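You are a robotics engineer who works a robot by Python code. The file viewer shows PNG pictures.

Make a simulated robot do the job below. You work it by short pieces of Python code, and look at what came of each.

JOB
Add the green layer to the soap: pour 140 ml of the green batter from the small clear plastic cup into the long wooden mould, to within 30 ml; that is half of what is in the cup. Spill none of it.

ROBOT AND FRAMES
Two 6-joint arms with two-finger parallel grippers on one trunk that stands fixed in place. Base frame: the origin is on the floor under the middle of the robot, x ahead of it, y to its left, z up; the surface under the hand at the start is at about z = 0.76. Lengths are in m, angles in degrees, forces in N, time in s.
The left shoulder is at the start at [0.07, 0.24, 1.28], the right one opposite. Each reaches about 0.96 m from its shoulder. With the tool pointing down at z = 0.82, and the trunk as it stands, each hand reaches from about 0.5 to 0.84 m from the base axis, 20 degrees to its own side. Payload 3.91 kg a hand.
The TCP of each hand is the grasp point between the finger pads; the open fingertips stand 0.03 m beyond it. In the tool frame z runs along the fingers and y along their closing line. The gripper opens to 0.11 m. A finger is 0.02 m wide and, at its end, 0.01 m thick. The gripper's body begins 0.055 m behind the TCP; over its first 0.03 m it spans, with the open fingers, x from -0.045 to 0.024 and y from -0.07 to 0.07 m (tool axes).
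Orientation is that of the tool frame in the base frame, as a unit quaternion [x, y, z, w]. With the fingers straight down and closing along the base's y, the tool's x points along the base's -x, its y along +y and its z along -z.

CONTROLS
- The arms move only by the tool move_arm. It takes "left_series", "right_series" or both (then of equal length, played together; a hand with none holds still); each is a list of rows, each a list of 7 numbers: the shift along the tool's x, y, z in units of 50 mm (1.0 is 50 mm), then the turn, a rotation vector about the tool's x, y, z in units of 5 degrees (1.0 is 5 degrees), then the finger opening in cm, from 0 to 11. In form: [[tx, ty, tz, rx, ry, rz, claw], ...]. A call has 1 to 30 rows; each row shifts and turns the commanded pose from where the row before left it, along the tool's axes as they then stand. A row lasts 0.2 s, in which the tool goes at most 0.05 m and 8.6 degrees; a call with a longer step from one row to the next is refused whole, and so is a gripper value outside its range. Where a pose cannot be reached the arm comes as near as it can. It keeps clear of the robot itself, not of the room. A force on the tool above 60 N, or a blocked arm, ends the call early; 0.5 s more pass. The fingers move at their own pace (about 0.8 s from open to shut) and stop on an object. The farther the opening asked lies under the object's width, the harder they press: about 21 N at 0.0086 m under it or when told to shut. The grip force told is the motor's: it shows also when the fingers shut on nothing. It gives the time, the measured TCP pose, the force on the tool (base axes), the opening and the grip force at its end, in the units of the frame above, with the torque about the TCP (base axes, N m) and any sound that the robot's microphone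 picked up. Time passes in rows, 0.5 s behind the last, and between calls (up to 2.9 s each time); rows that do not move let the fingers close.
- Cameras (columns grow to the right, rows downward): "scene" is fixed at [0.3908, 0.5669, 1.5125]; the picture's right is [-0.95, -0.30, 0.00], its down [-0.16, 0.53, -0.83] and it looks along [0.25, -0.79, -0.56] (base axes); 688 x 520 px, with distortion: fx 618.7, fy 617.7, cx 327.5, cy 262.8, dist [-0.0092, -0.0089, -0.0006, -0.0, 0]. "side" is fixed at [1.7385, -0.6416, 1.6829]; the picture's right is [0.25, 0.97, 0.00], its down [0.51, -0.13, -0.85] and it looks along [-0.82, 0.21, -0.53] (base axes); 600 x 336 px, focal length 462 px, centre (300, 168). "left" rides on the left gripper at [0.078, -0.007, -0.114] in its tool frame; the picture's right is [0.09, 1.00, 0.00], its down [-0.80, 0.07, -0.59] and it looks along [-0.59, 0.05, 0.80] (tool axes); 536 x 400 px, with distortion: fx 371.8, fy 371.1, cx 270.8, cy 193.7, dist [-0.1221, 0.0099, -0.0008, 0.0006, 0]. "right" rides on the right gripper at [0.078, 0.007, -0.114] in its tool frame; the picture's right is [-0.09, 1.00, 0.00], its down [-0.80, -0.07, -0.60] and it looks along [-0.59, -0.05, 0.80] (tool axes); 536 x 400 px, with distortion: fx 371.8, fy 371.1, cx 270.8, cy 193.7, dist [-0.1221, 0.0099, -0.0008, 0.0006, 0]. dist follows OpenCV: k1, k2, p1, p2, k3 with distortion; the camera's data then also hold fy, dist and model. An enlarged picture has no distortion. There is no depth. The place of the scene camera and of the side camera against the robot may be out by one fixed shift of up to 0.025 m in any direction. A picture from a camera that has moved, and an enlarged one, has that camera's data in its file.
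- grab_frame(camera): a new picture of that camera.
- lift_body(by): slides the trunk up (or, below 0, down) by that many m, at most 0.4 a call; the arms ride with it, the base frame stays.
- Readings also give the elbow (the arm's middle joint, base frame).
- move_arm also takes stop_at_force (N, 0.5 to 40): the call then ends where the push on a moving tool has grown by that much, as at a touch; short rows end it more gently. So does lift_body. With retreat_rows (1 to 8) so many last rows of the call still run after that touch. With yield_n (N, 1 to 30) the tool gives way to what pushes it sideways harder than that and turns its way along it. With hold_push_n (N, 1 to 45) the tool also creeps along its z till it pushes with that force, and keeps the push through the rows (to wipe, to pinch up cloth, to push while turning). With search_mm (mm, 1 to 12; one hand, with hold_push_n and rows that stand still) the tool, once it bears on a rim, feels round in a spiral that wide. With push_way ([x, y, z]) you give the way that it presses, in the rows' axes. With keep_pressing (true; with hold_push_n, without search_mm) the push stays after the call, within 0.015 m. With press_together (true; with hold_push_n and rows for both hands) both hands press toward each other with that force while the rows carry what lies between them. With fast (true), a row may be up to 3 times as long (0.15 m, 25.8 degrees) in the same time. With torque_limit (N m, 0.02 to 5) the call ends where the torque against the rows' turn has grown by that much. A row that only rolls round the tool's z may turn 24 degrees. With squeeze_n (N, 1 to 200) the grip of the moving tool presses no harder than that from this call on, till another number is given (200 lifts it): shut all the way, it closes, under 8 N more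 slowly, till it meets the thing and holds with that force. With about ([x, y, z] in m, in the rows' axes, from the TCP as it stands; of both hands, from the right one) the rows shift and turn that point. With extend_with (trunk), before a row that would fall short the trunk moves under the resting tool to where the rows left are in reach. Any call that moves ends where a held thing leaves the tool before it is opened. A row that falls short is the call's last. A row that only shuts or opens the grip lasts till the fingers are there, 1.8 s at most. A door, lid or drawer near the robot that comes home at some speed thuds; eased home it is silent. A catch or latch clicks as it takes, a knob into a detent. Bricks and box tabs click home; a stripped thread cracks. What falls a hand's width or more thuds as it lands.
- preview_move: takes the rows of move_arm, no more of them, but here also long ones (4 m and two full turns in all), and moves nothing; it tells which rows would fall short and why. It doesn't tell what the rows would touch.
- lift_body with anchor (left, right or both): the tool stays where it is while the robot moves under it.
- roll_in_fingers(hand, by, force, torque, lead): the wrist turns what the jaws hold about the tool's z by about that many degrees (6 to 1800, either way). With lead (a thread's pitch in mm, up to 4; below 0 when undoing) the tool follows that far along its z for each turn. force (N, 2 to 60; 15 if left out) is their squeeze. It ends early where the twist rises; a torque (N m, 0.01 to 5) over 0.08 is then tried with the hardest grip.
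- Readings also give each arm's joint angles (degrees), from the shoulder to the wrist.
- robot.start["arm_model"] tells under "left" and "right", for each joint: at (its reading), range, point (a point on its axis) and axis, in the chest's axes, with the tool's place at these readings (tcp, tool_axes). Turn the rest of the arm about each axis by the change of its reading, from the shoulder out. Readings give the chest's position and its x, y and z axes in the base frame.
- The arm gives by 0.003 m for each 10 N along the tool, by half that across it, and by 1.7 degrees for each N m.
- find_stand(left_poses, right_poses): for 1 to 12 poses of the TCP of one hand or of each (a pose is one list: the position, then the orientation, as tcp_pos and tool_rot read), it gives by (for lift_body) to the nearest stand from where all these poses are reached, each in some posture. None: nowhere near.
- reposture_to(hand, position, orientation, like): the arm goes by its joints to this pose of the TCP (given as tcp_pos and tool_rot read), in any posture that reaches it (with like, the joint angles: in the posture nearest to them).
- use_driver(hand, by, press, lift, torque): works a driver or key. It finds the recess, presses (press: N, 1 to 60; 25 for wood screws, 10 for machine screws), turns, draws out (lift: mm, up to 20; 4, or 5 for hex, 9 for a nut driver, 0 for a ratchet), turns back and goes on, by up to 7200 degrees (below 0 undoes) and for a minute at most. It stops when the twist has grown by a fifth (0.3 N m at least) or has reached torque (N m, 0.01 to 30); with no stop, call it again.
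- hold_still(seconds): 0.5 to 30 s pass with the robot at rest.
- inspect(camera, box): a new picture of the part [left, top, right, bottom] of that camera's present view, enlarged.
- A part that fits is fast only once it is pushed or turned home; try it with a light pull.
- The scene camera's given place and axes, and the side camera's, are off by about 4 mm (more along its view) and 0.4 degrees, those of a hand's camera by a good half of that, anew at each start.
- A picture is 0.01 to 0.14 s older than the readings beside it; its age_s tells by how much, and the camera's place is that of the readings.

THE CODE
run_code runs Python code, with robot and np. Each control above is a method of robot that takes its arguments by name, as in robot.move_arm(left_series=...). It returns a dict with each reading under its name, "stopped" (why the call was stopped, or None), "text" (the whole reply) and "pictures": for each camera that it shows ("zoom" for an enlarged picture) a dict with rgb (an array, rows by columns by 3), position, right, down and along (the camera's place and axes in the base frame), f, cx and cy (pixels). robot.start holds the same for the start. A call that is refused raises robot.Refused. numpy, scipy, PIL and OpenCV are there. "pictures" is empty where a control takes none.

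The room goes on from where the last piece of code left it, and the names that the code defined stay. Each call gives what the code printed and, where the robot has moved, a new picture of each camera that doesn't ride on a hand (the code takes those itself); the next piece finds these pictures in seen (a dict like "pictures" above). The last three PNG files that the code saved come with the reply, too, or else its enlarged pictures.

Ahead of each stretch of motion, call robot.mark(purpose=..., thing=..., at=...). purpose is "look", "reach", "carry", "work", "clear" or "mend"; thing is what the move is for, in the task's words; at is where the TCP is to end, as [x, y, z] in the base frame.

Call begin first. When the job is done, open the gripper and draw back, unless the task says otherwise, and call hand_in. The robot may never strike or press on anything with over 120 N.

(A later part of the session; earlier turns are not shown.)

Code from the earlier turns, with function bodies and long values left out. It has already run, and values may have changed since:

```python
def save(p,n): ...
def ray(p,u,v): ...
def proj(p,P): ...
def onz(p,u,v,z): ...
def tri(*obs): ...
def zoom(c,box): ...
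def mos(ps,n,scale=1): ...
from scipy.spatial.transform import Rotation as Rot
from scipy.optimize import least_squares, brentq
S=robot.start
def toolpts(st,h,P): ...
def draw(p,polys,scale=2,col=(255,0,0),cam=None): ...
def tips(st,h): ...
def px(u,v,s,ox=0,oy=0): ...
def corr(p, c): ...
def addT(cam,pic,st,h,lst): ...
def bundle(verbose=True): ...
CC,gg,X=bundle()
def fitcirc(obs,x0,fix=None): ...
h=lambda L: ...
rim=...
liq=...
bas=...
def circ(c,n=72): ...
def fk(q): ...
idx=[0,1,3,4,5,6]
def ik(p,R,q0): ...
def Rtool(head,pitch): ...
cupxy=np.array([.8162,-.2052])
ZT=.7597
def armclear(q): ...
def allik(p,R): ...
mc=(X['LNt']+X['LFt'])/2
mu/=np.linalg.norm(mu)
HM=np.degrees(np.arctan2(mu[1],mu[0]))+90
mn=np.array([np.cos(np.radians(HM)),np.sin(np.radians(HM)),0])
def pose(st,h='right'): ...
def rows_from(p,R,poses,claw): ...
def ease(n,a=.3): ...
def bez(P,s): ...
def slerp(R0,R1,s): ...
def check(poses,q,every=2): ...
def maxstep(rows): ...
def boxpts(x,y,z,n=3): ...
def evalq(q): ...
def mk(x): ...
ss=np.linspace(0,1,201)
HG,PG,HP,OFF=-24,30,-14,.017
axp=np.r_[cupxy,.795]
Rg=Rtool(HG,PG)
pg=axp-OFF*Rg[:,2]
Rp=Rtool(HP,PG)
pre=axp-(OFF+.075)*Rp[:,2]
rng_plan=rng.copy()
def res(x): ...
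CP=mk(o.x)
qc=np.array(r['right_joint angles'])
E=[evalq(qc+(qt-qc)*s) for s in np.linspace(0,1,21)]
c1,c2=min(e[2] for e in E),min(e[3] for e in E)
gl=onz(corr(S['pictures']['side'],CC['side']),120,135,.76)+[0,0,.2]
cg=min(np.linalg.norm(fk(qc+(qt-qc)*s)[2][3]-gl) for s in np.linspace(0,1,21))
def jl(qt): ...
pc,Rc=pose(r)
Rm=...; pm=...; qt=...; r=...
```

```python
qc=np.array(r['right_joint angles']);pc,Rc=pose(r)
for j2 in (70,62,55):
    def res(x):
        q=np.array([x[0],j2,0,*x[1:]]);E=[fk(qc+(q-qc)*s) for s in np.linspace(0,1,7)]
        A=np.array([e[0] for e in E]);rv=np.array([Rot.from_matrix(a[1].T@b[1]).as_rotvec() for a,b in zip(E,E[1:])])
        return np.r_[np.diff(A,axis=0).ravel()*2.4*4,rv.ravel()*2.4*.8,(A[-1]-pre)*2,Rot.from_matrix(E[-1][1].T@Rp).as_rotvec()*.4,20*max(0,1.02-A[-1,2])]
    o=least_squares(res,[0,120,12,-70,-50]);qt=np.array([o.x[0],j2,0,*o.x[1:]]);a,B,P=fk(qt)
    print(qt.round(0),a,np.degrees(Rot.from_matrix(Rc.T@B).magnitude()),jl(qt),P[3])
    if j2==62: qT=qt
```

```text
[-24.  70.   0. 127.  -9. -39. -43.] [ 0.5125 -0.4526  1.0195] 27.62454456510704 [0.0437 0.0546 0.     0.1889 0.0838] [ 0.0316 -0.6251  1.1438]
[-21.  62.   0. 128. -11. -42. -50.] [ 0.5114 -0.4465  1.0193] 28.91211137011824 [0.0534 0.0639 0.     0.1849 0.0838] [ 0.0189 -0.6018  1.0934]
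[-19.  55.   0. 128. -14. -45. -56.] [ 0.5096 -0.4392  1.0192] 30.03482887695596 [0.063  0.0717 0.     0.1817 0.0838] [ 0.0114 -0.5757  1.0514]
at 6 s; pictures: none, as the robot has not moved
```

```python
for j2 in (12,28,62):
    def res(x):
        q=np.array([x[0],j2,0,*x[1:]]);E=[fk(qc+(q-qc)*s) for s in np.linspace(0,1,7)]
        A=np.array([e[0] for e in E]);rv=np.array([Rot.from_matrix(a[1].T@b[1]).as_rotvec() for a,b in zip(E,E[1:])])
        return np.r_[np.diff(A,axis=0).ravel()*2.4*4,rv.ravel()*2.4*.8,(A[-1]-pre)*3,Rot.from_matrix(E[-1][1].T@Rp).as_rotvec()*.4,20*max(0,1.02-A[-1,2])]
    o=least_squares(res,[0,120,12,-70,-50]);qt=np.array([o.x[0],j2,0,*o.x[1:]]);a,B,P=fk(qt);v=jl(qt)
    print(qt.round(0),a,v,P[3])
    if v[3]>.095 and v[4]>.05:
        try:
            robot.mark(purpose='mend',thing='small clear plastic cup',at=a.tolist())
            r=robot.reposture_to(hand='right',position=a.tolist(),orientation=Rot.from_matrix(B).as_quat().tolist(),like=qt.tolist());print(r['text']);break
        except robot.Refused as ex: print(ex)
```

```text
[-10.  12.   0. 132. -32. -53. -92.] [ 0.5009 -0.3601  1.019 ] [0.1158 0.1195 0.0237 0.1539 0.0682] [ 0.0182 -0.3251  0.8818]
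it found no way there; nothing moved
[-12.  28.   0. 130. -23. -48. -80.] [ 0.5157 -0.3901  1.0182] [0.1054 0.1058 0.0134 0.1611 0.0791] [ 0.0147 -0.4323  0.9217]
it found no way there; nothing moved
[-21.  62.   0. 126.  -7. -36. -52.] [ 0.519  -0.433   1.0185] [0.0611 0.0672 0.0004 0.1848 0.0838] [ 0.0215 -0.6018  1.0927]
time: 9.7
left_tcp_pos: [0.7248, 0.2374, 0.9645]
left_tool_rot: [0.0, 1.0, 0.0, 0.0]
left_wrist_force: [-0.5, 0.3, 0.1]
left_wrist_torque: [0.0, 0.0, 0.03]
left_grip_width: 0.1098
left_grasp_force: 0.0
left_joint angles: [48.1, 0.0, 0.0, 67.5, -0.1, -115.5, 0.0]
left_elbow: [0.3863, 0.2395, 1.0202]
right_tcp_pos: [0.519, -0.4327, 1.0188]
right_tool_rot: [0.691, -0.409, 0.521, -0.289]
right_wrist_force: [-0.4, 0.1, 0.0]
right_wrist_torque: [-0.01, 0.01, 0.02]
right_grip_width: 0.11
right_grasp_force: 0.1
right_joint angles: [-20.7, 62.2, 0.0, 126.9, -7.2, -36.6, -51.8]
right_elbow: [0.0209, -0.6019, 1.0926]
trunk travel left (down, up): [-0.775, 0.165]
chest position: [0.0033, -0.0009, 1.2793]
chest axes: [[1.0, 0.0, -0.0028], [0.0, 1.0, 0.0012], [0.0028, -0.0012, 1.0]]
at 10 s; pictures: scene, side
```

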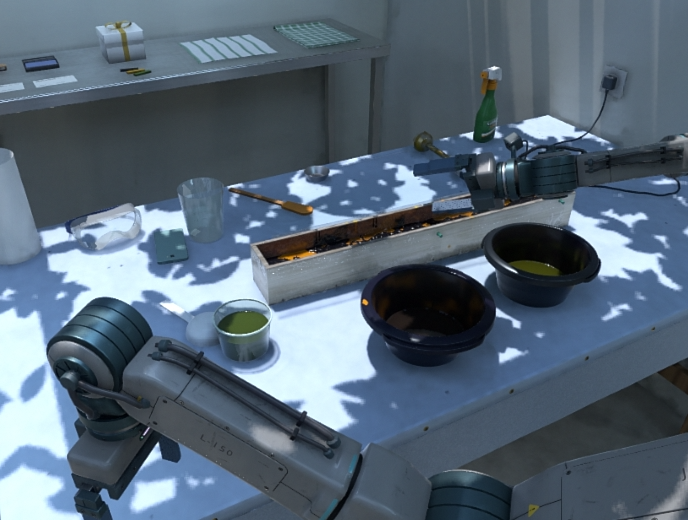

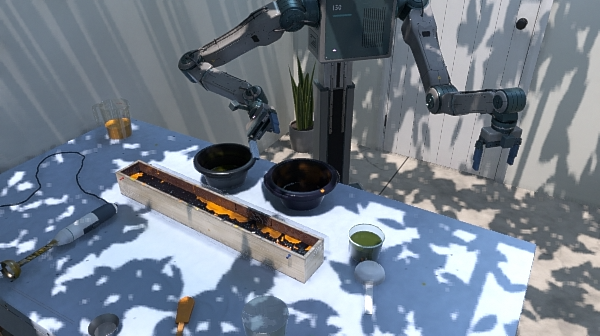

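```python
q0=np.array(r['right_joint angles']);p0,R0m=pose(r)
def res(x):
    Q=np.array([bez(mk(x),s) for s in np.linspace(0,1,21)]);E=[evalq(q) for q in Q]
    A=np.array([e[0] for e in E]);rv=np.array([Rot.from_matrix(a[1].T@b[1]).as_rotvec() for a,b in zip(E,E[1:])])
    lim=np.maximum(0,np.maximum(rng_plan[:,0]+4-Q[:,idx],Q[:,idx]-rng_plan[:,1]+4))
    return np.r_[np.diff(A,axis=0).ravel()*4,rv.ravel()*1.2,np.diff(Q,axis=0).ravel()*.004,[10*max(0,.11-e[2]) for e in E[:-3]],[10*max(0,.055-e[3]) for e in E[:-5]],lim.ravel()*.5]
o=least_squares(res,np.zeros(12),x_scale=10,max_nfev=40);CP=mk(o.x)
FK=[fk(bez(CP,s)) for s in ss];QQ=[bez(CP,s) for s in ss]
d=np.r_[0,np.cumsum([np.linalg.norm([np.linalg.norm(b[0]-a[0])/.05,np.degrees(Rot.from_matrix(a[1].T@b[1]).magnitude())/8.6,np.abs(u-v).max()/12]) for a,b,u,v in zip(FK,FK[1:],QQ,QQ[1:])])]
off=p0-FK[0][0];Roff=Rot.from_matrix(R0m@FK[0][1].T).as_rotvec()
path=[]
for e in ease(19,.25):
    s=np.interp(e*d[-1],d,ss);q=bez(CP,s);a,B,c1,c2=evalq(q)
    B=Rot.from_matrix(B).as_matrix()
    path.append((a+off*(1-e),Rot.from_rotvec(Roff*(1-e)).as_matrix()@B));print(path[-1][0].round(3),fk(q)[2][3].round(2),q.round(0),round(c1,3),round(c2,3))
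rows=rows_from(p0,R0m,path,11);print(maxstep(rows))
check(path,q0,4)
print(robot.preview_move(right_series=rows)['text'])
```

```text
[ 0.519 -0.432  1.018] [ 0.02 -0.6   1.09] [-20.  62.   0. 127.  -7. -37. -53.] 0.187 0.091
[ 0.521 -0.43   1.016] [ 0.02 -0.59  1.08] [-19.  60.   0. 127.  -5. -37. -57.] 0.186 0.089
[ 0.524 -0.426  1.012] [ 0.02 -0.58  1.06] [-18.  57.   0. 126.  -3. -38. -63.] 0.183 0.085
[ 0.529 -0.419  1.007] [ 0.02 -0.56  1.03] [-16.  52.   0. 126.  -0. -39. -72.] 0.179 0.08
[ 0.537 -0.409  1.   ] [ 0.03 -0.54  1.  ] [-13.  46.   0. 125.   3. -41. -83.] 0.171 0.075
[ 0.548 -0.396  0.994] [ 0.04 -0.5   0.97] [ -9.  40.   0. 124.   5. -43. -94.] 0.153 0.07
[ 0.562 -0.38   0.989] [ 0.05 -0.46  0.94] [  -6.   33.    0.  123.    6.  -46. -105.] 0.139 0.066
[ 0.578 -0.362  0.983] [ 0.07 -0.42  0.91] [  -3.   27.    0.  121.    6.  -49. -115.] 0.132 0.063
[ 0.597 -0.343  0.977] [ 0.1  -0.38  0.9 ] [   1.   20.    0.  119.    4.  -51. -124.] 0.134 0.06
[ 0.617 -0.321  0.971] [ 0.12 -0.34  0.88] [   4.   14.    0.  116.    2.  -54. -133.] 0.138 0.057
[ 0.639 -0.298  0.963] [ 0.15 -0.29  0.88] [   8.    8.    0.  113.   -2.  -56. -141.] 0.126 0.055
[ 0.661 -0.273  0.952] [ 0.17 -0.25  0.88] [  11.    2.    0.  108.   -7.  -57. -147.] 0.117 0.056
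[ 0.683 -0.248  0.938] [ 0.19 -0.22  0.89] [  14.   -3.    0.  103.  -13.  -56. -152.] 0.113 0.059
[ 0.703 -0.226  0.918] [ 0.2  -0.19  0.89] [  16.   -7.    0.   97.  -19.  -54. -155.] 0.11 0.052
[ 0.719 -0.208  0.895] [ 0.21 -0.17  0.9 ] [  18.   -9.    0.   90.  -24.  -51. -156.] 0.103 0.04
[ 0.73  -0.197  0.873] [ 0.22 -0.17  0.9 ] [  18.  -10.    0.   85.  -28.  -47. -156.] 0.096 0.031
[ 0.735 -0.19   0.856] [ 0.22 -0.16  0.91] [  19.  -11.    0.   82.  -30.  -44. -156.] 0.087 0.026
[ 0.738 -0.187  0.845] [ 0.22 -0.16  0.91] [  19.  -11.    0.   80.  -31.  -42. -155.] 0.081 0.021
[ 0.739 -0.186  0.841] [ 0.22 -0.16  0.91] [  19.  -11.    0.   79.  -32.  -41. -155.] 0.079 0.02
(np.float64(0.03612392818594042), np.float64(5.348126422699543))
3 [ 0.529 -0.419  1.007] [-15.  52.   0. 126.   0. -39. -72.] dq 8.6 e 0.0 clr 0.177
7 [ 0.578 -0.362  0.983] [  -2.   27.    0.  121.    6.  -48. -115.] dq 10.1 e 0.0 clr 0.131
11 [ 0.661 -0.273  0.952] [  11.    2.    0.  108.   -7.  -57. -147.] dq 6.4 e 0.0 clr 0.117
15 [ 0.73  -0.197  0.873] [  18.  -10.    0.   85.  -28.  -47. -156.] dq 5.0 e 0.0 clr 0.096
every row is in reach
at 10 s; pictures: scene, side
```

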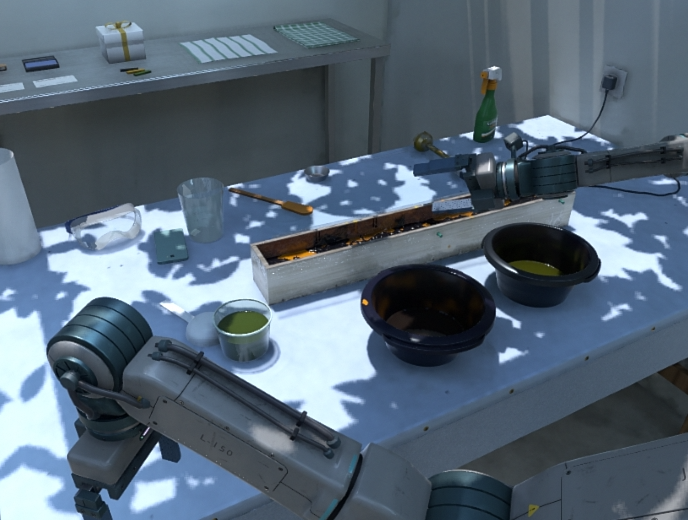

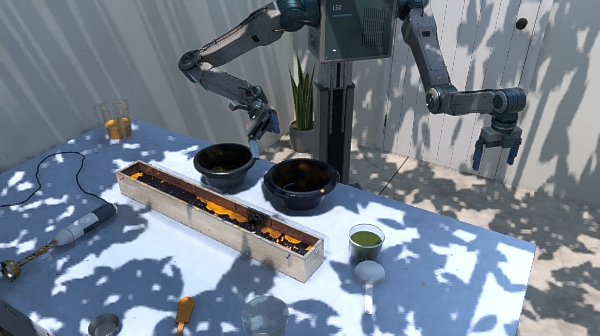

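```python
robot.mark(purpose='reach',thing='small clear plastic cup',at=[float(v) for v in pg])
r=robot.move_arm(right_series=rows);print(r['text'])
print(pose(r)[0]-pre,np.degrees(Rot.from_matrix(pose(r)[1]@Rp.T).as_rotvec()))
st2=r
H2=robot.grab_frame(camera='right')['pictures']['right']
s2=zoom('scene',[200,260,360,380]);d2=zoom('side',[310,160,420,280])
polys=[circ(rim),circ(liq),circ(bas)]+tips(r,'right')
mos([draw(H2,polys,2.5,cam=corr(H2,CC['right']))],'z0.png')
mos([draw(s2,polys,2,cam=corr(s2,CC['scene']))],'z1.png');mos([draw(d2,polys,2,cam=corr(d2,CC['side']))],'z2.png')
```

```text
time: 14.8
left_tcp_pos: [0.724, 0.2409, 0.9662]
left_tool_rot: [0.0, 1.0, -0.001, 0.0]
left_wrist_force: [0.1, -0.5, -0.8]
left_wrist_torque: [-0.02, 0.03, -0.01]
left_grip_width: 0.1098
left_grasp_force: 0.0
left_joint angles: [48.0, -0.1, 0.0, 67.8, -0.1, -115.6, 0.0]
left_elbow: [0.3863, 0.2395, 1.0202]
right_tcp_pos: [0.7401, -0.1857, 0.8426]
right_tool_rot: [0.858, -0.105, 0.499, 0.059]
right_wrist_force: [-0.2, -0.7, -0.5]
right_wrist_torque: [0.0, 0.0, -0.04]
right_grip_width: 0.11
right_grasp_force: 0.1
right_joint angles: [18.6, -10.9, 0.0, 79.8, -31.5, -41.0, -155.7]
right_elbow: [0.2189, -0.1628, 0.9071]
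right joints allow a turn about the tool's z of: [320.0, -10.0]
trunk travel left (down, up): [-0.775, 0.165]
chest position: [0.0044, 0.0015, 1.2796]
chest axes: [[1.0, 0.0, -0.0035], [0.0, 1.0, -0.0003], [0.0035, 0.0003, 1.0]]
[0.0012 0.0002 0.0016] [ 0.1158 -0.3776  0.1635]
at 15 s; pictures: scene, side, z0.png, z1.png, z2.png
```

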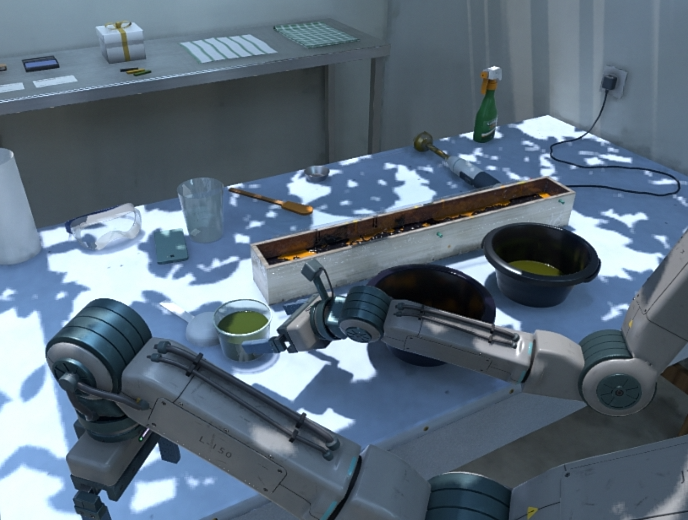

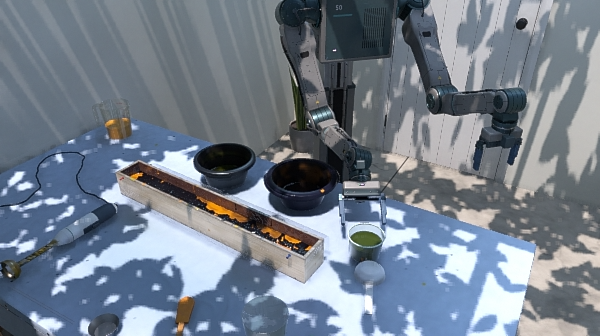

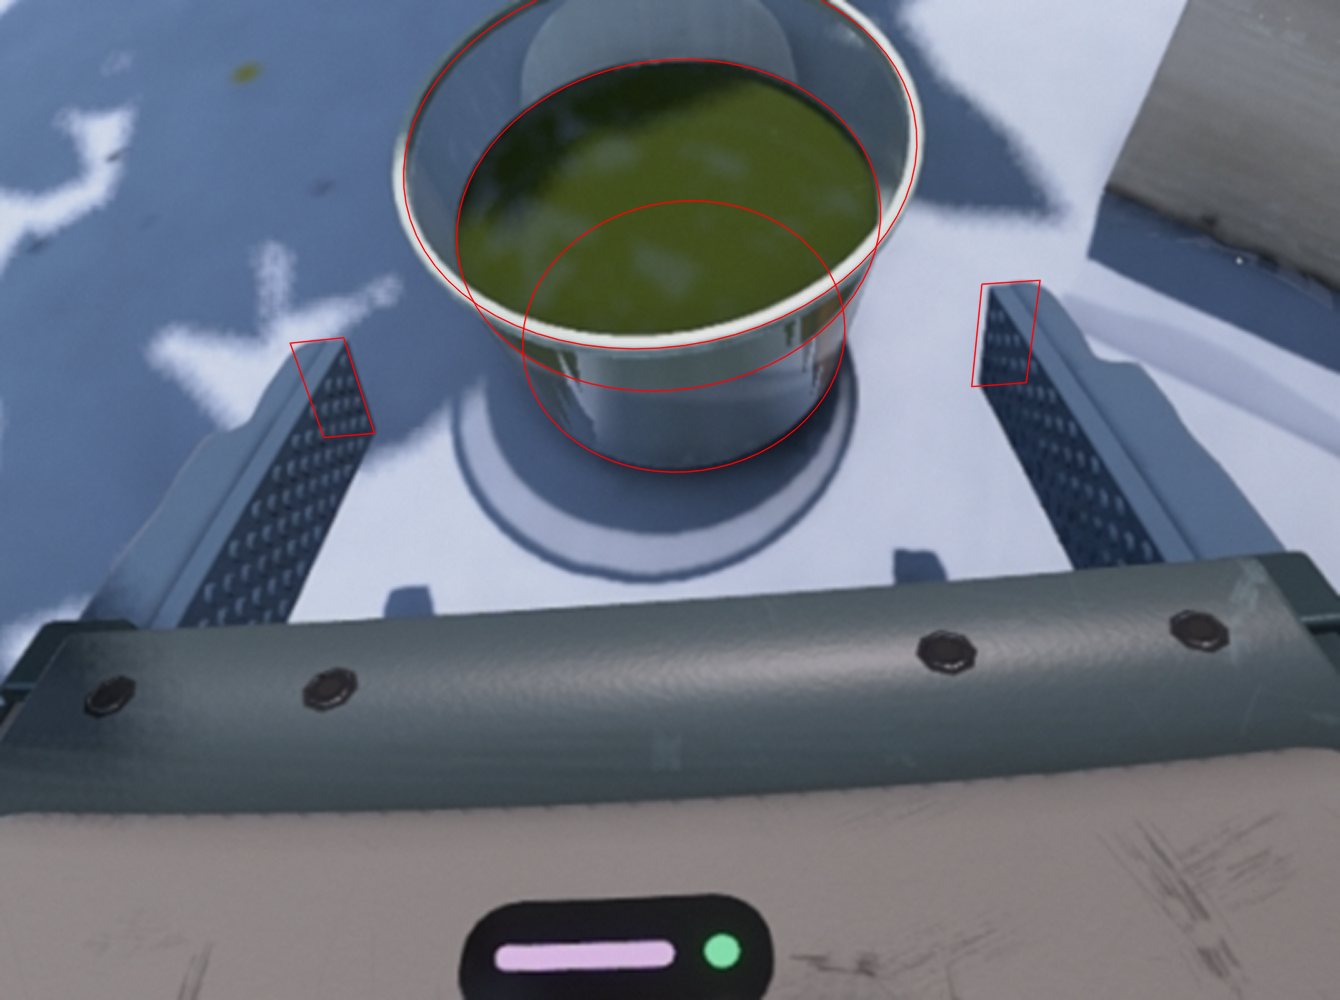

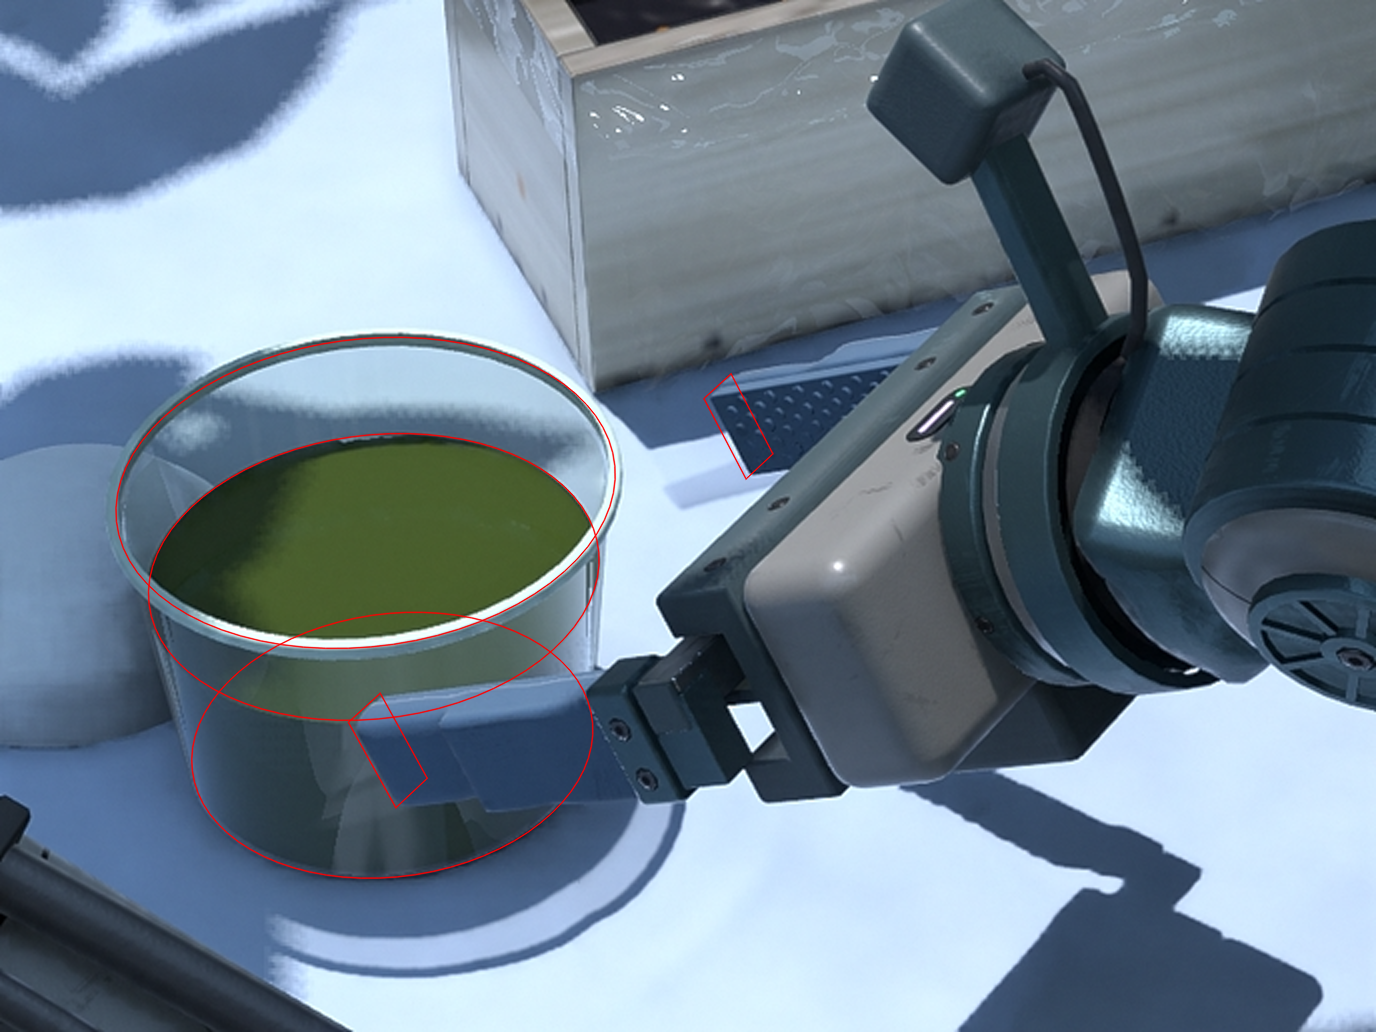

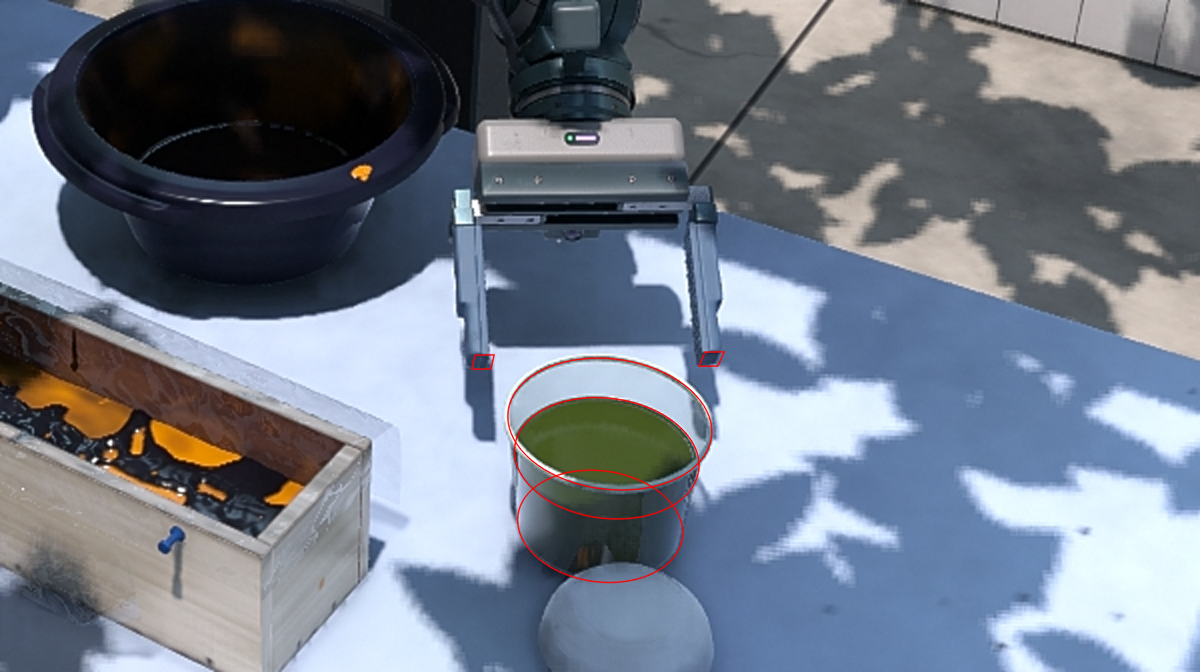

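```python
t0=robot.hold_still(seconds=2);print(t0['right_wrist_force'],t0['right_wrist_torque'],t0['right_tcp_pos'])
p0,R0m=pose(t0)
path=[]
for s in ease(9,.4):
    R=slerp(R0m,Rg,s);Rn=slerp(Rp,Rg,s);path.append((axp-(OFF+.075*(1-s))*Rn[:,2]+(p0-pre)*(1-s),R))
check(path,np.array(t0['right_joint angles']),3)
r=robot.move_arm(right_series=rows_from(p0,R0m,path,11));print(r['text'])
err=Rg.T@(pose(r)[0]-pg);print(err,np.degrees(Rot.from_matrix(pose(r)[1]@Rg.T).as_rotvec()))
if r['stopped'] is None and np.abs(err).max()<.003:
    r=robot.move_arm(right_series=[[0,0,0,0,0,0,0]],squeeze_n=14);print(r['text'])
stG=r
H3=robot.grab_frame(camera='right')['pictures']['right']
s2=zoom('scene',[190,260,350,380]);d2=zoom('side',[325,190,405,275])
polys=[circ(rim),circ(liq),circ(bas)]+tips(r,'right')
mos([draw(H3,polys,2.5,cam=corr(H3,CC['right']))],'z0.png')
mos([draw(s2,polys,2,cam=corr(s2,CC['scene']))],'z1.png');mos([draw(d2,polys,2,cam=corr(d2,CC['side']))],'z2.png')
```

```text
[-0.9, -0.5, -0.4] [-0.05, -0.04, -0.01] [0.7402, -0.1859, 0.8428]
2 [ 0.755 -0.187  0.834] [  21.  -11.    0.   74.  -36.  -40. -149.] dq 3.9 e 0.0 clr 0.076
5 [ 0.789 -0.194  0.812] [  28.  -10.    0.   60.  -48.  -38. -134.] dq 5.4 e 0.0 clr 0.071
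8 [ 0.803 -0.199  0.804] [  31.  -10.    0.   54.  -52.  -38. -127.] dq 0.3 e 0.0 clr 0.07
time: 18.8
left_tcp_pos: [0.7239, 0.2409, 0.9662]
left_tool_rot: [0.0, 1.0, -0.001, 0.0]
left_wrist_force: [-0.1, 0.4, -0.3]
left_wrist_torque: [-0.02, 0.0, 0.02]
left_grip_width: 0.1098
left_grasp_force: 0.0
left_joint angles: [47.9, -0.1, 0.0, 68.0, -0.1, -115.7, 0.0]
left_elbow: [0.3855, 0.2372, 1.0206]
right_tcp_pos: [0.8001, -0.1992, 0.8039]
right_tool_rot: [0.847, -0.179, 0.489, 0.105]
right_wrist_force: [0.0, 0.0, -0.6]
right_wrist_torque: [-0.02, 0.03, 0.02]
right_grip_width: 0.11
right_grasp_force: 0.1
right_joint angles: [30.5, -9.9, 0.0, 55.9, -51.9, -38.6, -127.9]
right_elbow: [0.2914, -0.1682, 0.9403]
right joints allow a turn about the tool's z of: [300.0, -40.0]
trunk travel left (down, up): [-0.775, 0.165]
chest position: [0.0048, 0.0015, 1.2796]
chest axes: [[1.0, 0.0, -0.0039], [0.0, 1.0, -0.0003], [0.0039, 0.0003, 1.0]]
[-0.0009  0.0011 -0.0023] [-0.1603  0.0357  0.0411]
time: 20.2
left_tcp_pos: [0.7238, 0.2409, 0.9664]
left_tool_rot: [0.0, 1.0, -0.001, 0.0]
left_wrist_force: [0.0, 0.0, 0.2]
left_mean force: [-0.02, -0.01, -0.21]
left_wrist_torque: [0.01, 0.01, 0.01]
left_grip_width: 0.1098
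left_grasp_force: 0.1
left_joint angles: [47.9, -0.1, 0.0, 67.9, -0.1, -115.7, 0.0]
left_elbow: [0.3855, 0.2372, 1.0206]
right_tcp_pos: [0.7997, -0.1992, 0.8038]
right_tool_rot: [0.848, -0.179, 0.488, 0.106]
right_wrist_force: [-0.3, -0.8, 0.7]
right_mean force: [0.41, 0.31, 0.29]
right_wrist_torque: [-0.07, -0.05, -0.01]
right_grip_width: 0.0937
right_grasp_force: 11.5
right_joint angles: [30.5, -9.9, 0.0, 55.9, -51.8, -38.7, -128.1]
right_elbow: [0.2914, -0.1682, 0.9403]
right joints allow a turn about the tool's z of: [300.0, -40.0]
trunk travel left (down, up): [-0.775, 0.165]
chest position: [0.0046, 0.0016, 1.2796]
chest axes: [[1.0, 0.0, -0.0036], [0.0, 1.0, -0.0004], [0.0036, 0.0004, 1.0]]
at 20 s; pictures: scene, side, z0.png, z1.png, z2.png
```

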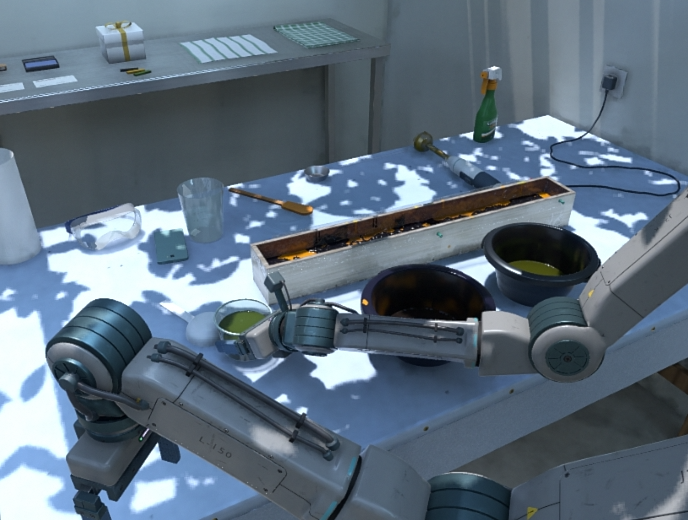

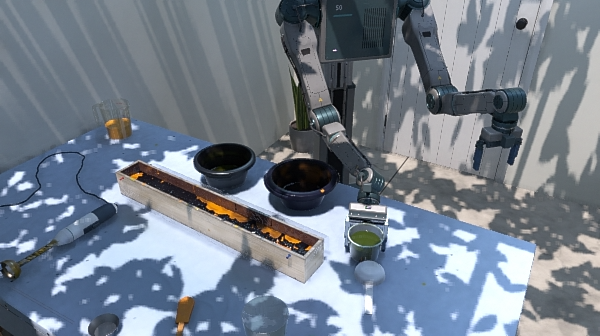

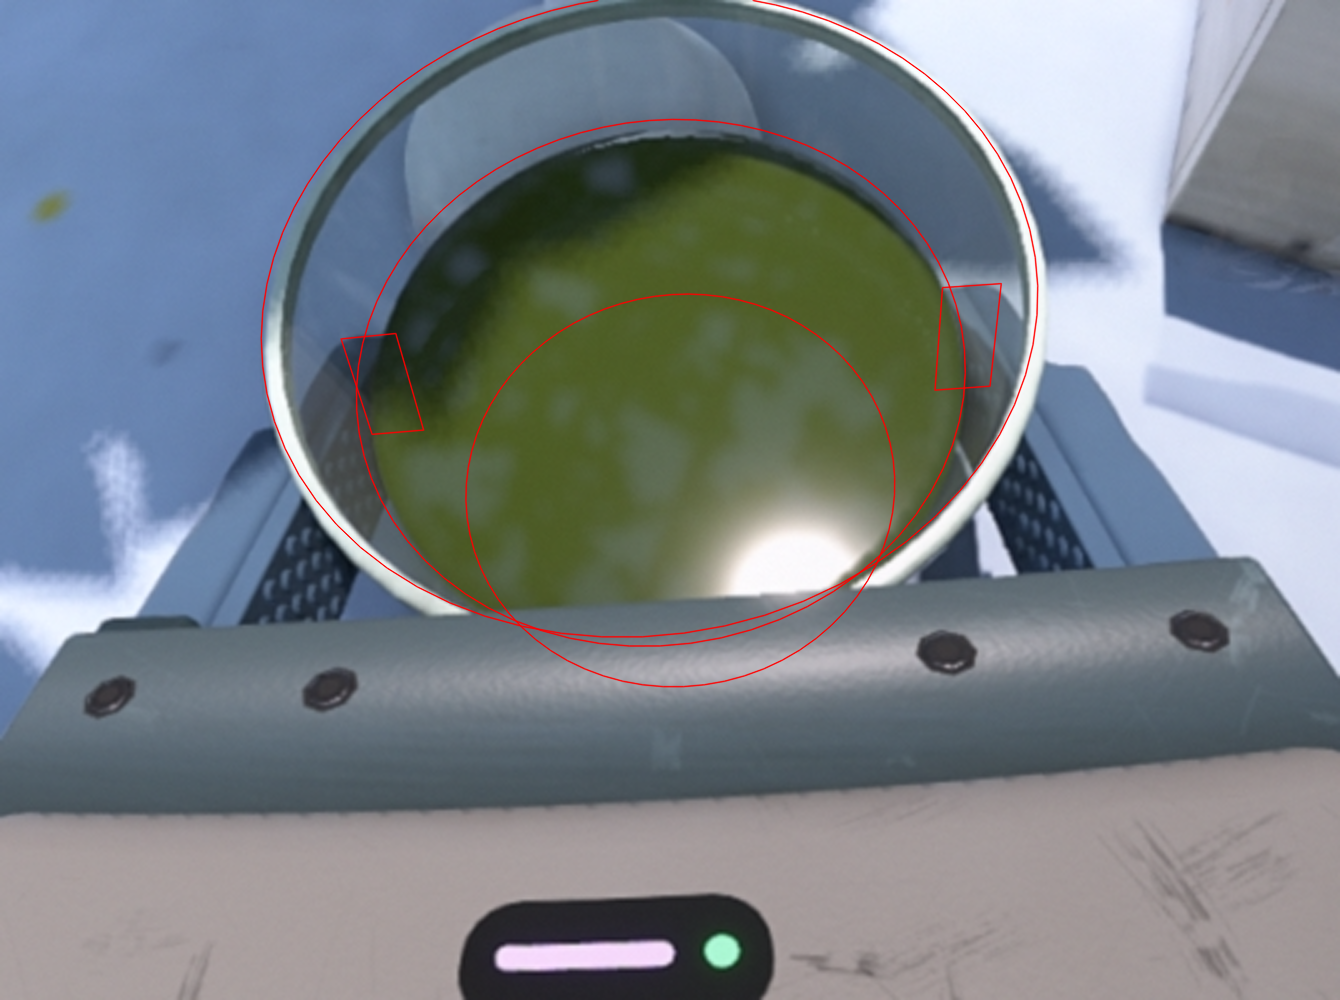

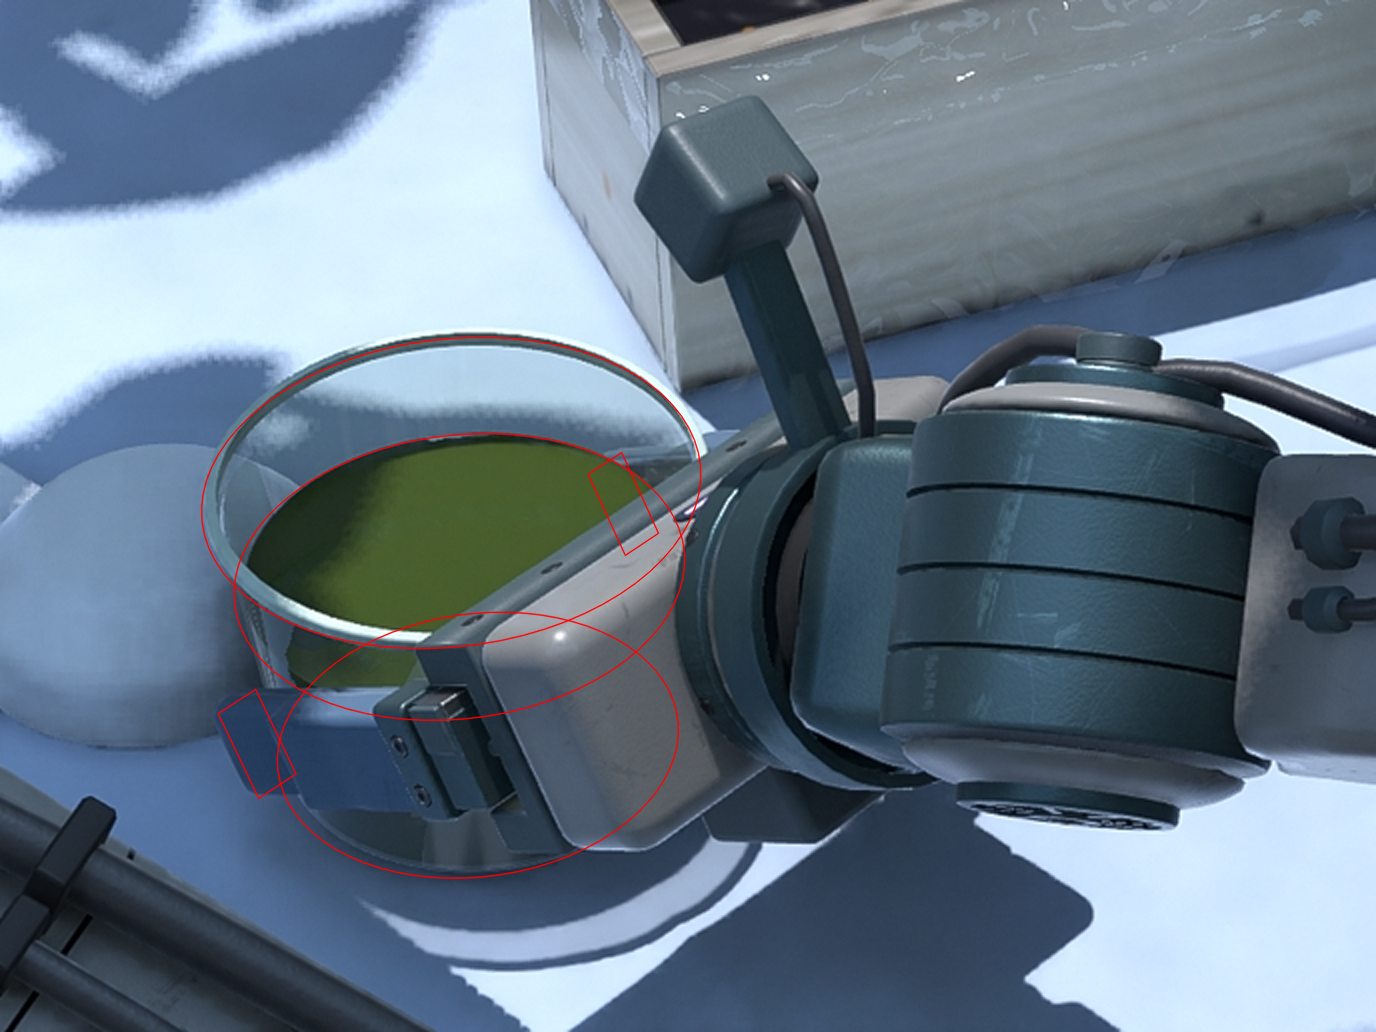

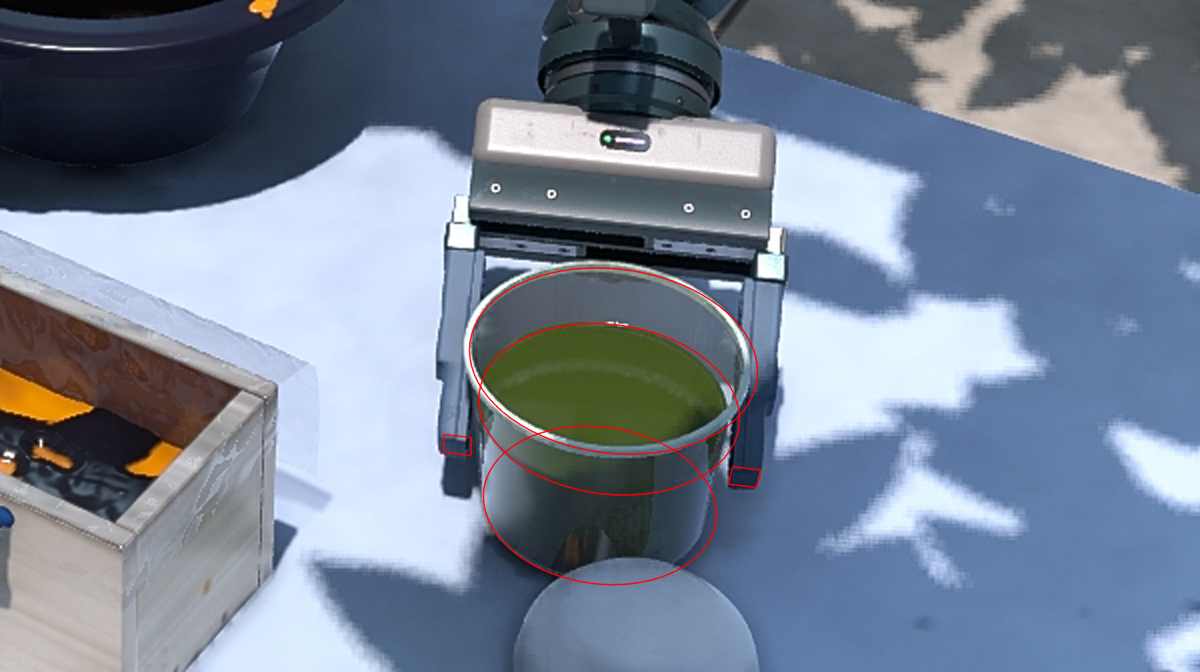

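```python
print(t0['text'])
pG,RG=pose(stG)
cb_t=RG.T@(np.r_[cupxy,ZT]-pG);cb_t[1]=0      # cup base centre in the tool frame
hz=np.radians(HG);Rcup0=Rot.from_rotvec([0,0,hz]).as_matrix()   # cup axes: x ahead, y left, z up
Rct=RG.T@Rcup0;print(cb_t)
HC,RB,RT,ZB=.0722,.0415,.0495,.002
g1=np.arange(-.05,.0501,.0005);gx,gy,gz=np.meshgrid(g1[::2],g1,np.arange(ZB+.00025,HC,.0005),indexing='ij')
m=np.hypot(gx,gy)<RB+(RT-RB)*(gz-ZB)/(HC-ZB);VOX=np.c_[gx[m],gy[m],gz[m]];DV=.001*.0005*.0005*1e6
def vcap(t):
    t=np.radians(t);up=np.array([0,-np.sin(t),np.cos(t)]);return (VOX@up<np.array([0,RT,HC])@up).sum()*DV
print('start',(VOX[:,2]<liq[2]-ZT).sum()*DV,{t:round(vcap(t)) for t in range(20,66,2)})
def tool_for(base,Rc): 
    R=Rc@Rct.T;return base-R@cb_t,R
CUPP=np.vstack([circ([0,0,0,.0427],36),circ([0,0,HC,.053],36),circ([0,0,HC-.004,.053],36)])
GPc=np.vstack([boxpts((-.01,.01),(.047,.058),(0,.03)),boxpts((-.01,.01),(-.058,-.047),(0,.03)),boxpts((-.01,.01),(.047,.062),(-.045,.005)),boxpts((-.01,.01),(-.062,-.047),(-.045,.005)),boxpts((-.013,.013),(-.065,.065),(-.07,-.042)),boxpts((-.024,.024),(-.057,.057),(-.11,-.055)),boxpts((-.045,-.02),(-.02,.02),(-.11,-.055))])
def pour_pose(t,slip,sg,clear=.014):
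    # t tilt, slip: the lip's place along the mould; sg=+1 pours along mu, -1 toward the near end
    Rc=Rot.from_rotvec(mn*np.radians(sg*t)).as_matrix()@Rot.from_rotvec([0,0,np.radians(HM)]).as_matrix()
    lip=Rc@np.array([0,-sg*.052,HC]);b=mc+mu*slip-lip;b[2]=mc[2]+clear+.0427*np.sin(np.radians(t))
    return b,Rc
for sg in (1,-1):
    q=np.array(stG['right_joint angles'])
    for t in (0,25,40,50,60):
        b,Rc=pour_pose(t,.13,sg);p,R=tool_for(b,Rc);q,e=ik(p,R,q)
        print(sg,t,p,q.round(0),round(e,4),round(armclear(q),3),'grip low',round((p+GPc@R.T)[:,2].min()-mc[2],3),'lip h',round((b+Rc@[0,-sg*.052,HC])[2]-mc[2],3))
```

```text
time: 16.8
left_tcp_pos: [0.7239, 0.2409, 0.9662]
left_tool_rot: [0.0, 1.0, -0.001, 0.0]
left_wrist_force: [0.0, -0.2, 0.1]
left_mean force: [0.18, -0.11, -0.02]
left_wrist_torque: [-0.01, 0.0, 0.0]
left_grip_width: 0.1098
left_grasp_force: 0.1
left_joint angles: [48.0, -0.1, 0.0, 67.8, -0.1, -115.6, 0.0]
left_elbow: [0.3863, 0.2395, 1.0202]
right_tcp_pos: [0.7402, -0.1859, 0.8428]
right_tool_rot: [0.858, -0.105, 0.499, 0.059]
right_wrist_force: [-0.9, -0.5, -0.4]
right_mean force: [0.01, 0.25, -0.11]
right_wrist_torque: [-0.05, -0.04, -0.01]
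right_grip_width: 0.11
right_grasp_force: 0.2
right_joint angles: [18.6, -10.9, 0.0, 79.8, -31.4, -41.0, -155.8]
right_elbow: [0.219, -0.1599, 0.906]
trunk travel left (down, up): [-0.775, 0.165]
chest position: [0.0044, 0.0015, 1.2796]
chest axes: [[1.0, 0.0, -0.0035], [0.0, 1.0, -0.0003], [0.0035, 0.0003, 1.0]]
[-0.0294  0.      0.0373]
start 281.65000000000003 {20: 327, 22: 314, 24: 300, 26: 286, 28: 272, 30: 258, 32: 243, 34: 228, 36: 212, 38: 196, 40: 180, 42: 164, 44: 149, 46: 135, 48: 122, 50: 110, 52: 98, 54: 87, 56: 77, 58: 68, 60: 59, 62: 51, 64: 44}
1 0 [ 0.7839 -0.4075  0.9076] [  34.    4.    0.   67.  -42.  -61. -126.] 0.0 0.103 grip low 0.034 lip h 0.086
1 25 [ 0.7892 -0.4029  0.9216] [  31.    7.    0.   73.  -31.  -52. -110.] 0.0 0.096 grip low 0.026 lip h 0.076
1 40 [ 0.7883 -0.4036  0.9249] [ 28.   9.   0.  75. -27. -44. -99.] 0.0 0.09 grip low 0.02 lip h 0.063
1 50 [ 0.7861 -0.4056  0.9247] [ 26.  10.   0.  76. -25. -38. -90.] 0.0 0.085 grip low 0.016 lip h 0.053
1 60 [ 0.7826 -0.4087  0.9227] [ 24.  11.   0.  76. -26. -32. -79.] 0.0 0.079 grip low 0.011 lip h 0.042
-1 0 [ 0.7063 -0.4768  0.9076] [  23.   14.    0.   83.  -31.  -64. -130.] 0.0 0.092 grip low 0.034 lip h 0.086
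-1 25 [ 0.7011 -0.4815  0.9214] [  27.   11.    0.   79.  -44.  -72. -147.] 0.0 0.092 grip low 0.026 lip h 0.076
-1 40 [ 0.7019 -0.4807  0.9246] [  29.    8.    0.   74.  -54.  -74. -156.] 0.0 0.09 grip low 0.019 lip h 0.063
-1 50 [ 0.7041 -0.4788  0.9244] [  30.    7.    0.   70.  -61.  -75. -161.] 0.0 0.089 grip low 0.015 lip h 0.053
-1 60 [ 0.7075 -0.4757  0.9223] [  32.    6.    0.   66.  -68.  -75. -166.] 0.0 0.089 grip low 0.011 lip h 0.042
at 20 s; pictures: none, as the robot has not moved
```

```python
SL=.16
b0=pG+RG@cb_t;b1,Rc1=pour_pose(0,SL,1,clear=.022)
ctrl=[b0,b0+[-.006,0,.10],b0+[-.012,-.01,.15],b1+[.012,.09,.02],b1]
sv=np.linspace(0,1,300);Bz=np.array([bez(ctrl,s) for s in sv]);dl=np.r_[0,np.cumsum(np.linalg.norm(np.diff(Bz,axis=0),axis=1))]
path=[]
for e in ease(22,.4):
    s=np.interp(e*dl[-1],dl,sv);b=bez(ctrl,s);f=np.clip((e-.15)/.85,0,1);f=f*f*(3-2*f);Rc=slerp(Rcup0,Rc1,f)
    path.append(tool_for(b,Rc));print(b.round(3),'n',round((b-mc)@mn,3),'s',round((b-mc)@mu,3),'h',round(b[2]-mc[2],3))
check(path,np.array(stG['right_joint angles']),3)
rows=rows_from(pG,RG,path,0);print(maxstep(rows))
pv=robot.preview_move(right_series=rows)['text'];print(pv)
```

```text
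[ 0.816 -0.207  0.76 ] n -0.146 s -0.08 h -0.09
[ 0.815 -0.207  0.762] n -0.146 s -0.08 h -0.088
[ 0.815 -0.207  0.766] n -0.147 s -0.079 h -0.083
[ 0.815 -0.207  0.775] n -0.147 s -0.079 h -0.075
[ 0.814 -0.207  0.788] n -0.147 s -0.078 h -0.062
[ 0.813 -0.208  0.805] n -0.147 s -0.076 h -0.045
[ 0.811 -0.212  0.825] n -0.146 s -0.073 h -0.024
[ 0.808 -0.22   0.847] n -0.142 s -0.065 h -0.002
[ 0.804 -0.235  0.866] n -0.133 s -0.052 h 0.017
[ 0.8   -0.256  0.879] n -0.12 s -0.035 h 0.029
[ 0.796 -0.279  0.885] n -0.105 s -0.017 h 0.036
[ 0.792 -0.304  0.888] n -0.089 s 0.003 h 0.038
[ 0.789 -0.329  0.888] n -0.073 s 0.022 h 0.038
[ 0.785 -0.353  0.886] n -0.057 s 0.041 h 0.037
[ 0.782 -0.376  0.883] n -0.042 s 0.059 h 0.034
[ 0.779 -0.397  0.88 ] n -0.029 s 0.074 h 0.031
[ 0.777 -0.414  0.877] n -0.018 s 0.087 h 0.028
[ 0.775 -0.426  0.875] n -0.01 s 0.097 h 0.025
[ 0.774 -0.434  0.873] n -0.004 s 0.103 h 0.023
[ 0.773 -0.439  0.872] n -0.001 s 0.107 h 0.022
[ 0.773 -0.441  0.872] n -0.0 s 0.108 h 0.022
[ 0.773 -0.441  0.872] n 0.0 s 0.108 h 0.022
2 [ 0.799 -0.199  0.81 ] [  30.  -10.    0.   56.  -51.  -39. -129.] dq 1.0 e 0.0 clr 0.074
5 [ 0.797 -0.201  0.849] [  30.  -10.    0.   64.  -46.  -44. -136.] dq 3.2 e 0.0 clr 0.092
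8 [ 0.789 -0.227  0.911] [  30.  -10.    0.   74.  -42.  -53. -142.] dq 3.3 e 0.0 clr 0.115
11 [ 0.778 -0.293  0.932] [  31.   -5.    0.   77.  -42.  -60. -138.] dq 2.2 e 0.0 clr 0.109
14 [ 0.77  -0.364  0.927] [  32.    1.    0.   75.  -42.  -63. -131.] dq 2.0 e 0.0 clr 0.101
17 [ 0.763 -0.413  0.919] [  32.    5.    0.   73.  -40.  -63. -128.] dq 1.2 e 0.0 clr 0.098
20 [ 0.762 -0.427  0.916] [  31.    7.    0.   73.  -39.  -63. -128.] dq 0.2 e 0.0 clr 0.097
(np.float64(0.024327746333997483), np.float64(3.2092069068172058))
every row is in reach
at 20 s; pictures: scene, side
```

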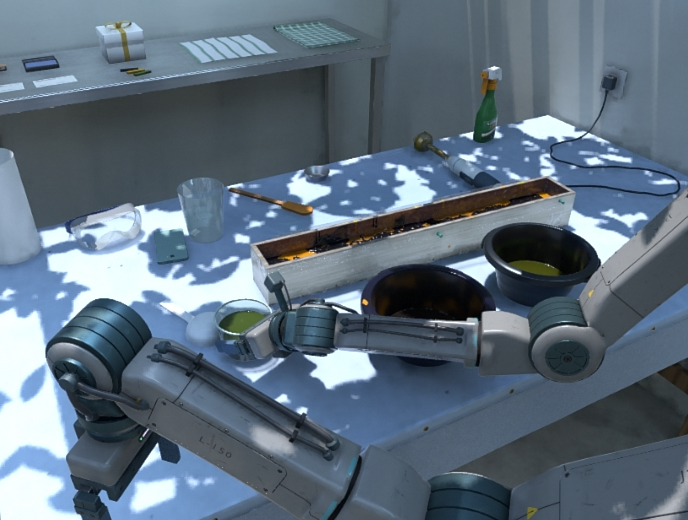

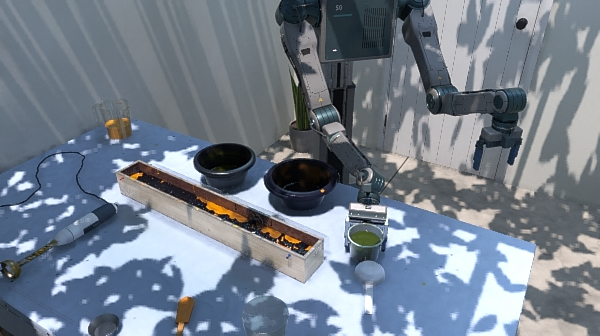

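```python
robot.mark(purpose='carry',thing='small clear plastic cup',at=path[-1][0].tolist())
r=robot.move_arm(right_series=rows);print(r['stopped'])
cmd=path[-1]
w0=robot.hold_still(seconds=3);print(w0['text'])
print(pose(w0)[0]-cmd[0],np.degrees(Rot.from_matrix(pose(w0)[1]@cmd[1].T).as_rotvec()))
def cup_of(st):
    p,R=pose(st);return p+R@cb_t,R@Rct
def look(st,polys=None,over=True):
    global Hh,sz,dz
    b,Rc=cup_of(st)
    Hh=robot.grab_frame(camera='right')['pictures']['right'];sz=zoom('scene',[250,165,410,285]);dz=zoom('side',[235,175,335,265])
    P=[b+circ([0,0,HC-.0017,.0513])@Rc.T,b+circ([0,0,.001,.0427])@Rc.T]+(polys or []) if over else []
    mos([draw(Hh,P,2.5,cam=corr(Hh,CC['right']))],'z0.png')
    mos([draw(sz,P,2,cam=corr(sz,CC['scene']))],'z1.png');mos([draw(dz,P,2.5,cam=corr(dz,CC['side']))],'z2.png')
look(w0)
```

```text
None
time: 28.5
left_tcp_pos: [0.7244, 0.2404, 0.9666]
left_tool_rot: [0.0, 1.0, 0.0, -0.001]
left_wrist_force: [-0.3, 0.0, -0.5]
left_mean force: [-0.03, 0.09, 0.08]
left_wrist_torque: [0.0, -0.02, 0.0]
left_grip_width: 0.1098
left_grasp_force: 0.1
left_joint angles: [48.0, 0.0, 0.0, 67.9, -0.1, -115.7, 0.0]
left_elbow: [0.3855, 0.2372, 1.0206]
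right_tcp_pos: [0.7637, -0.4279, 0.9134]
right_tool_rot: [0.792, -0.354, 0.452, 0.205]
right_wrist_force: [-0.3, 0.1, -3.0]
right_mean force: [0.06, 0.01, -2.59]
right_wrist_torque: [0.01, 0.01, 0.02]
right_grip_width: 0.0931
right_grasp_force: 11.8
right_joint angles: [31.0, 7.0, 0.0, 73.6, -38.3, -63.3, -128.5]
right_elbow: [0.2953, -0.2895, 0.942]
trunk travel left (down, up): [-0.775, 0.165]
chest position: [0.006, -0.002, 1.2808]
chest axes: [[1.0, 0.0, -0.0043], [0.0, 1.0, 0.0006], [0.0043, -0.0006, 1.0]]
[ 0.0021 -0.0004 -0.0022] [ 0.2763  0.2186 -0.0607]
at 29 s; pictures: scene, side, z0.png, z1.png, z2.png
```

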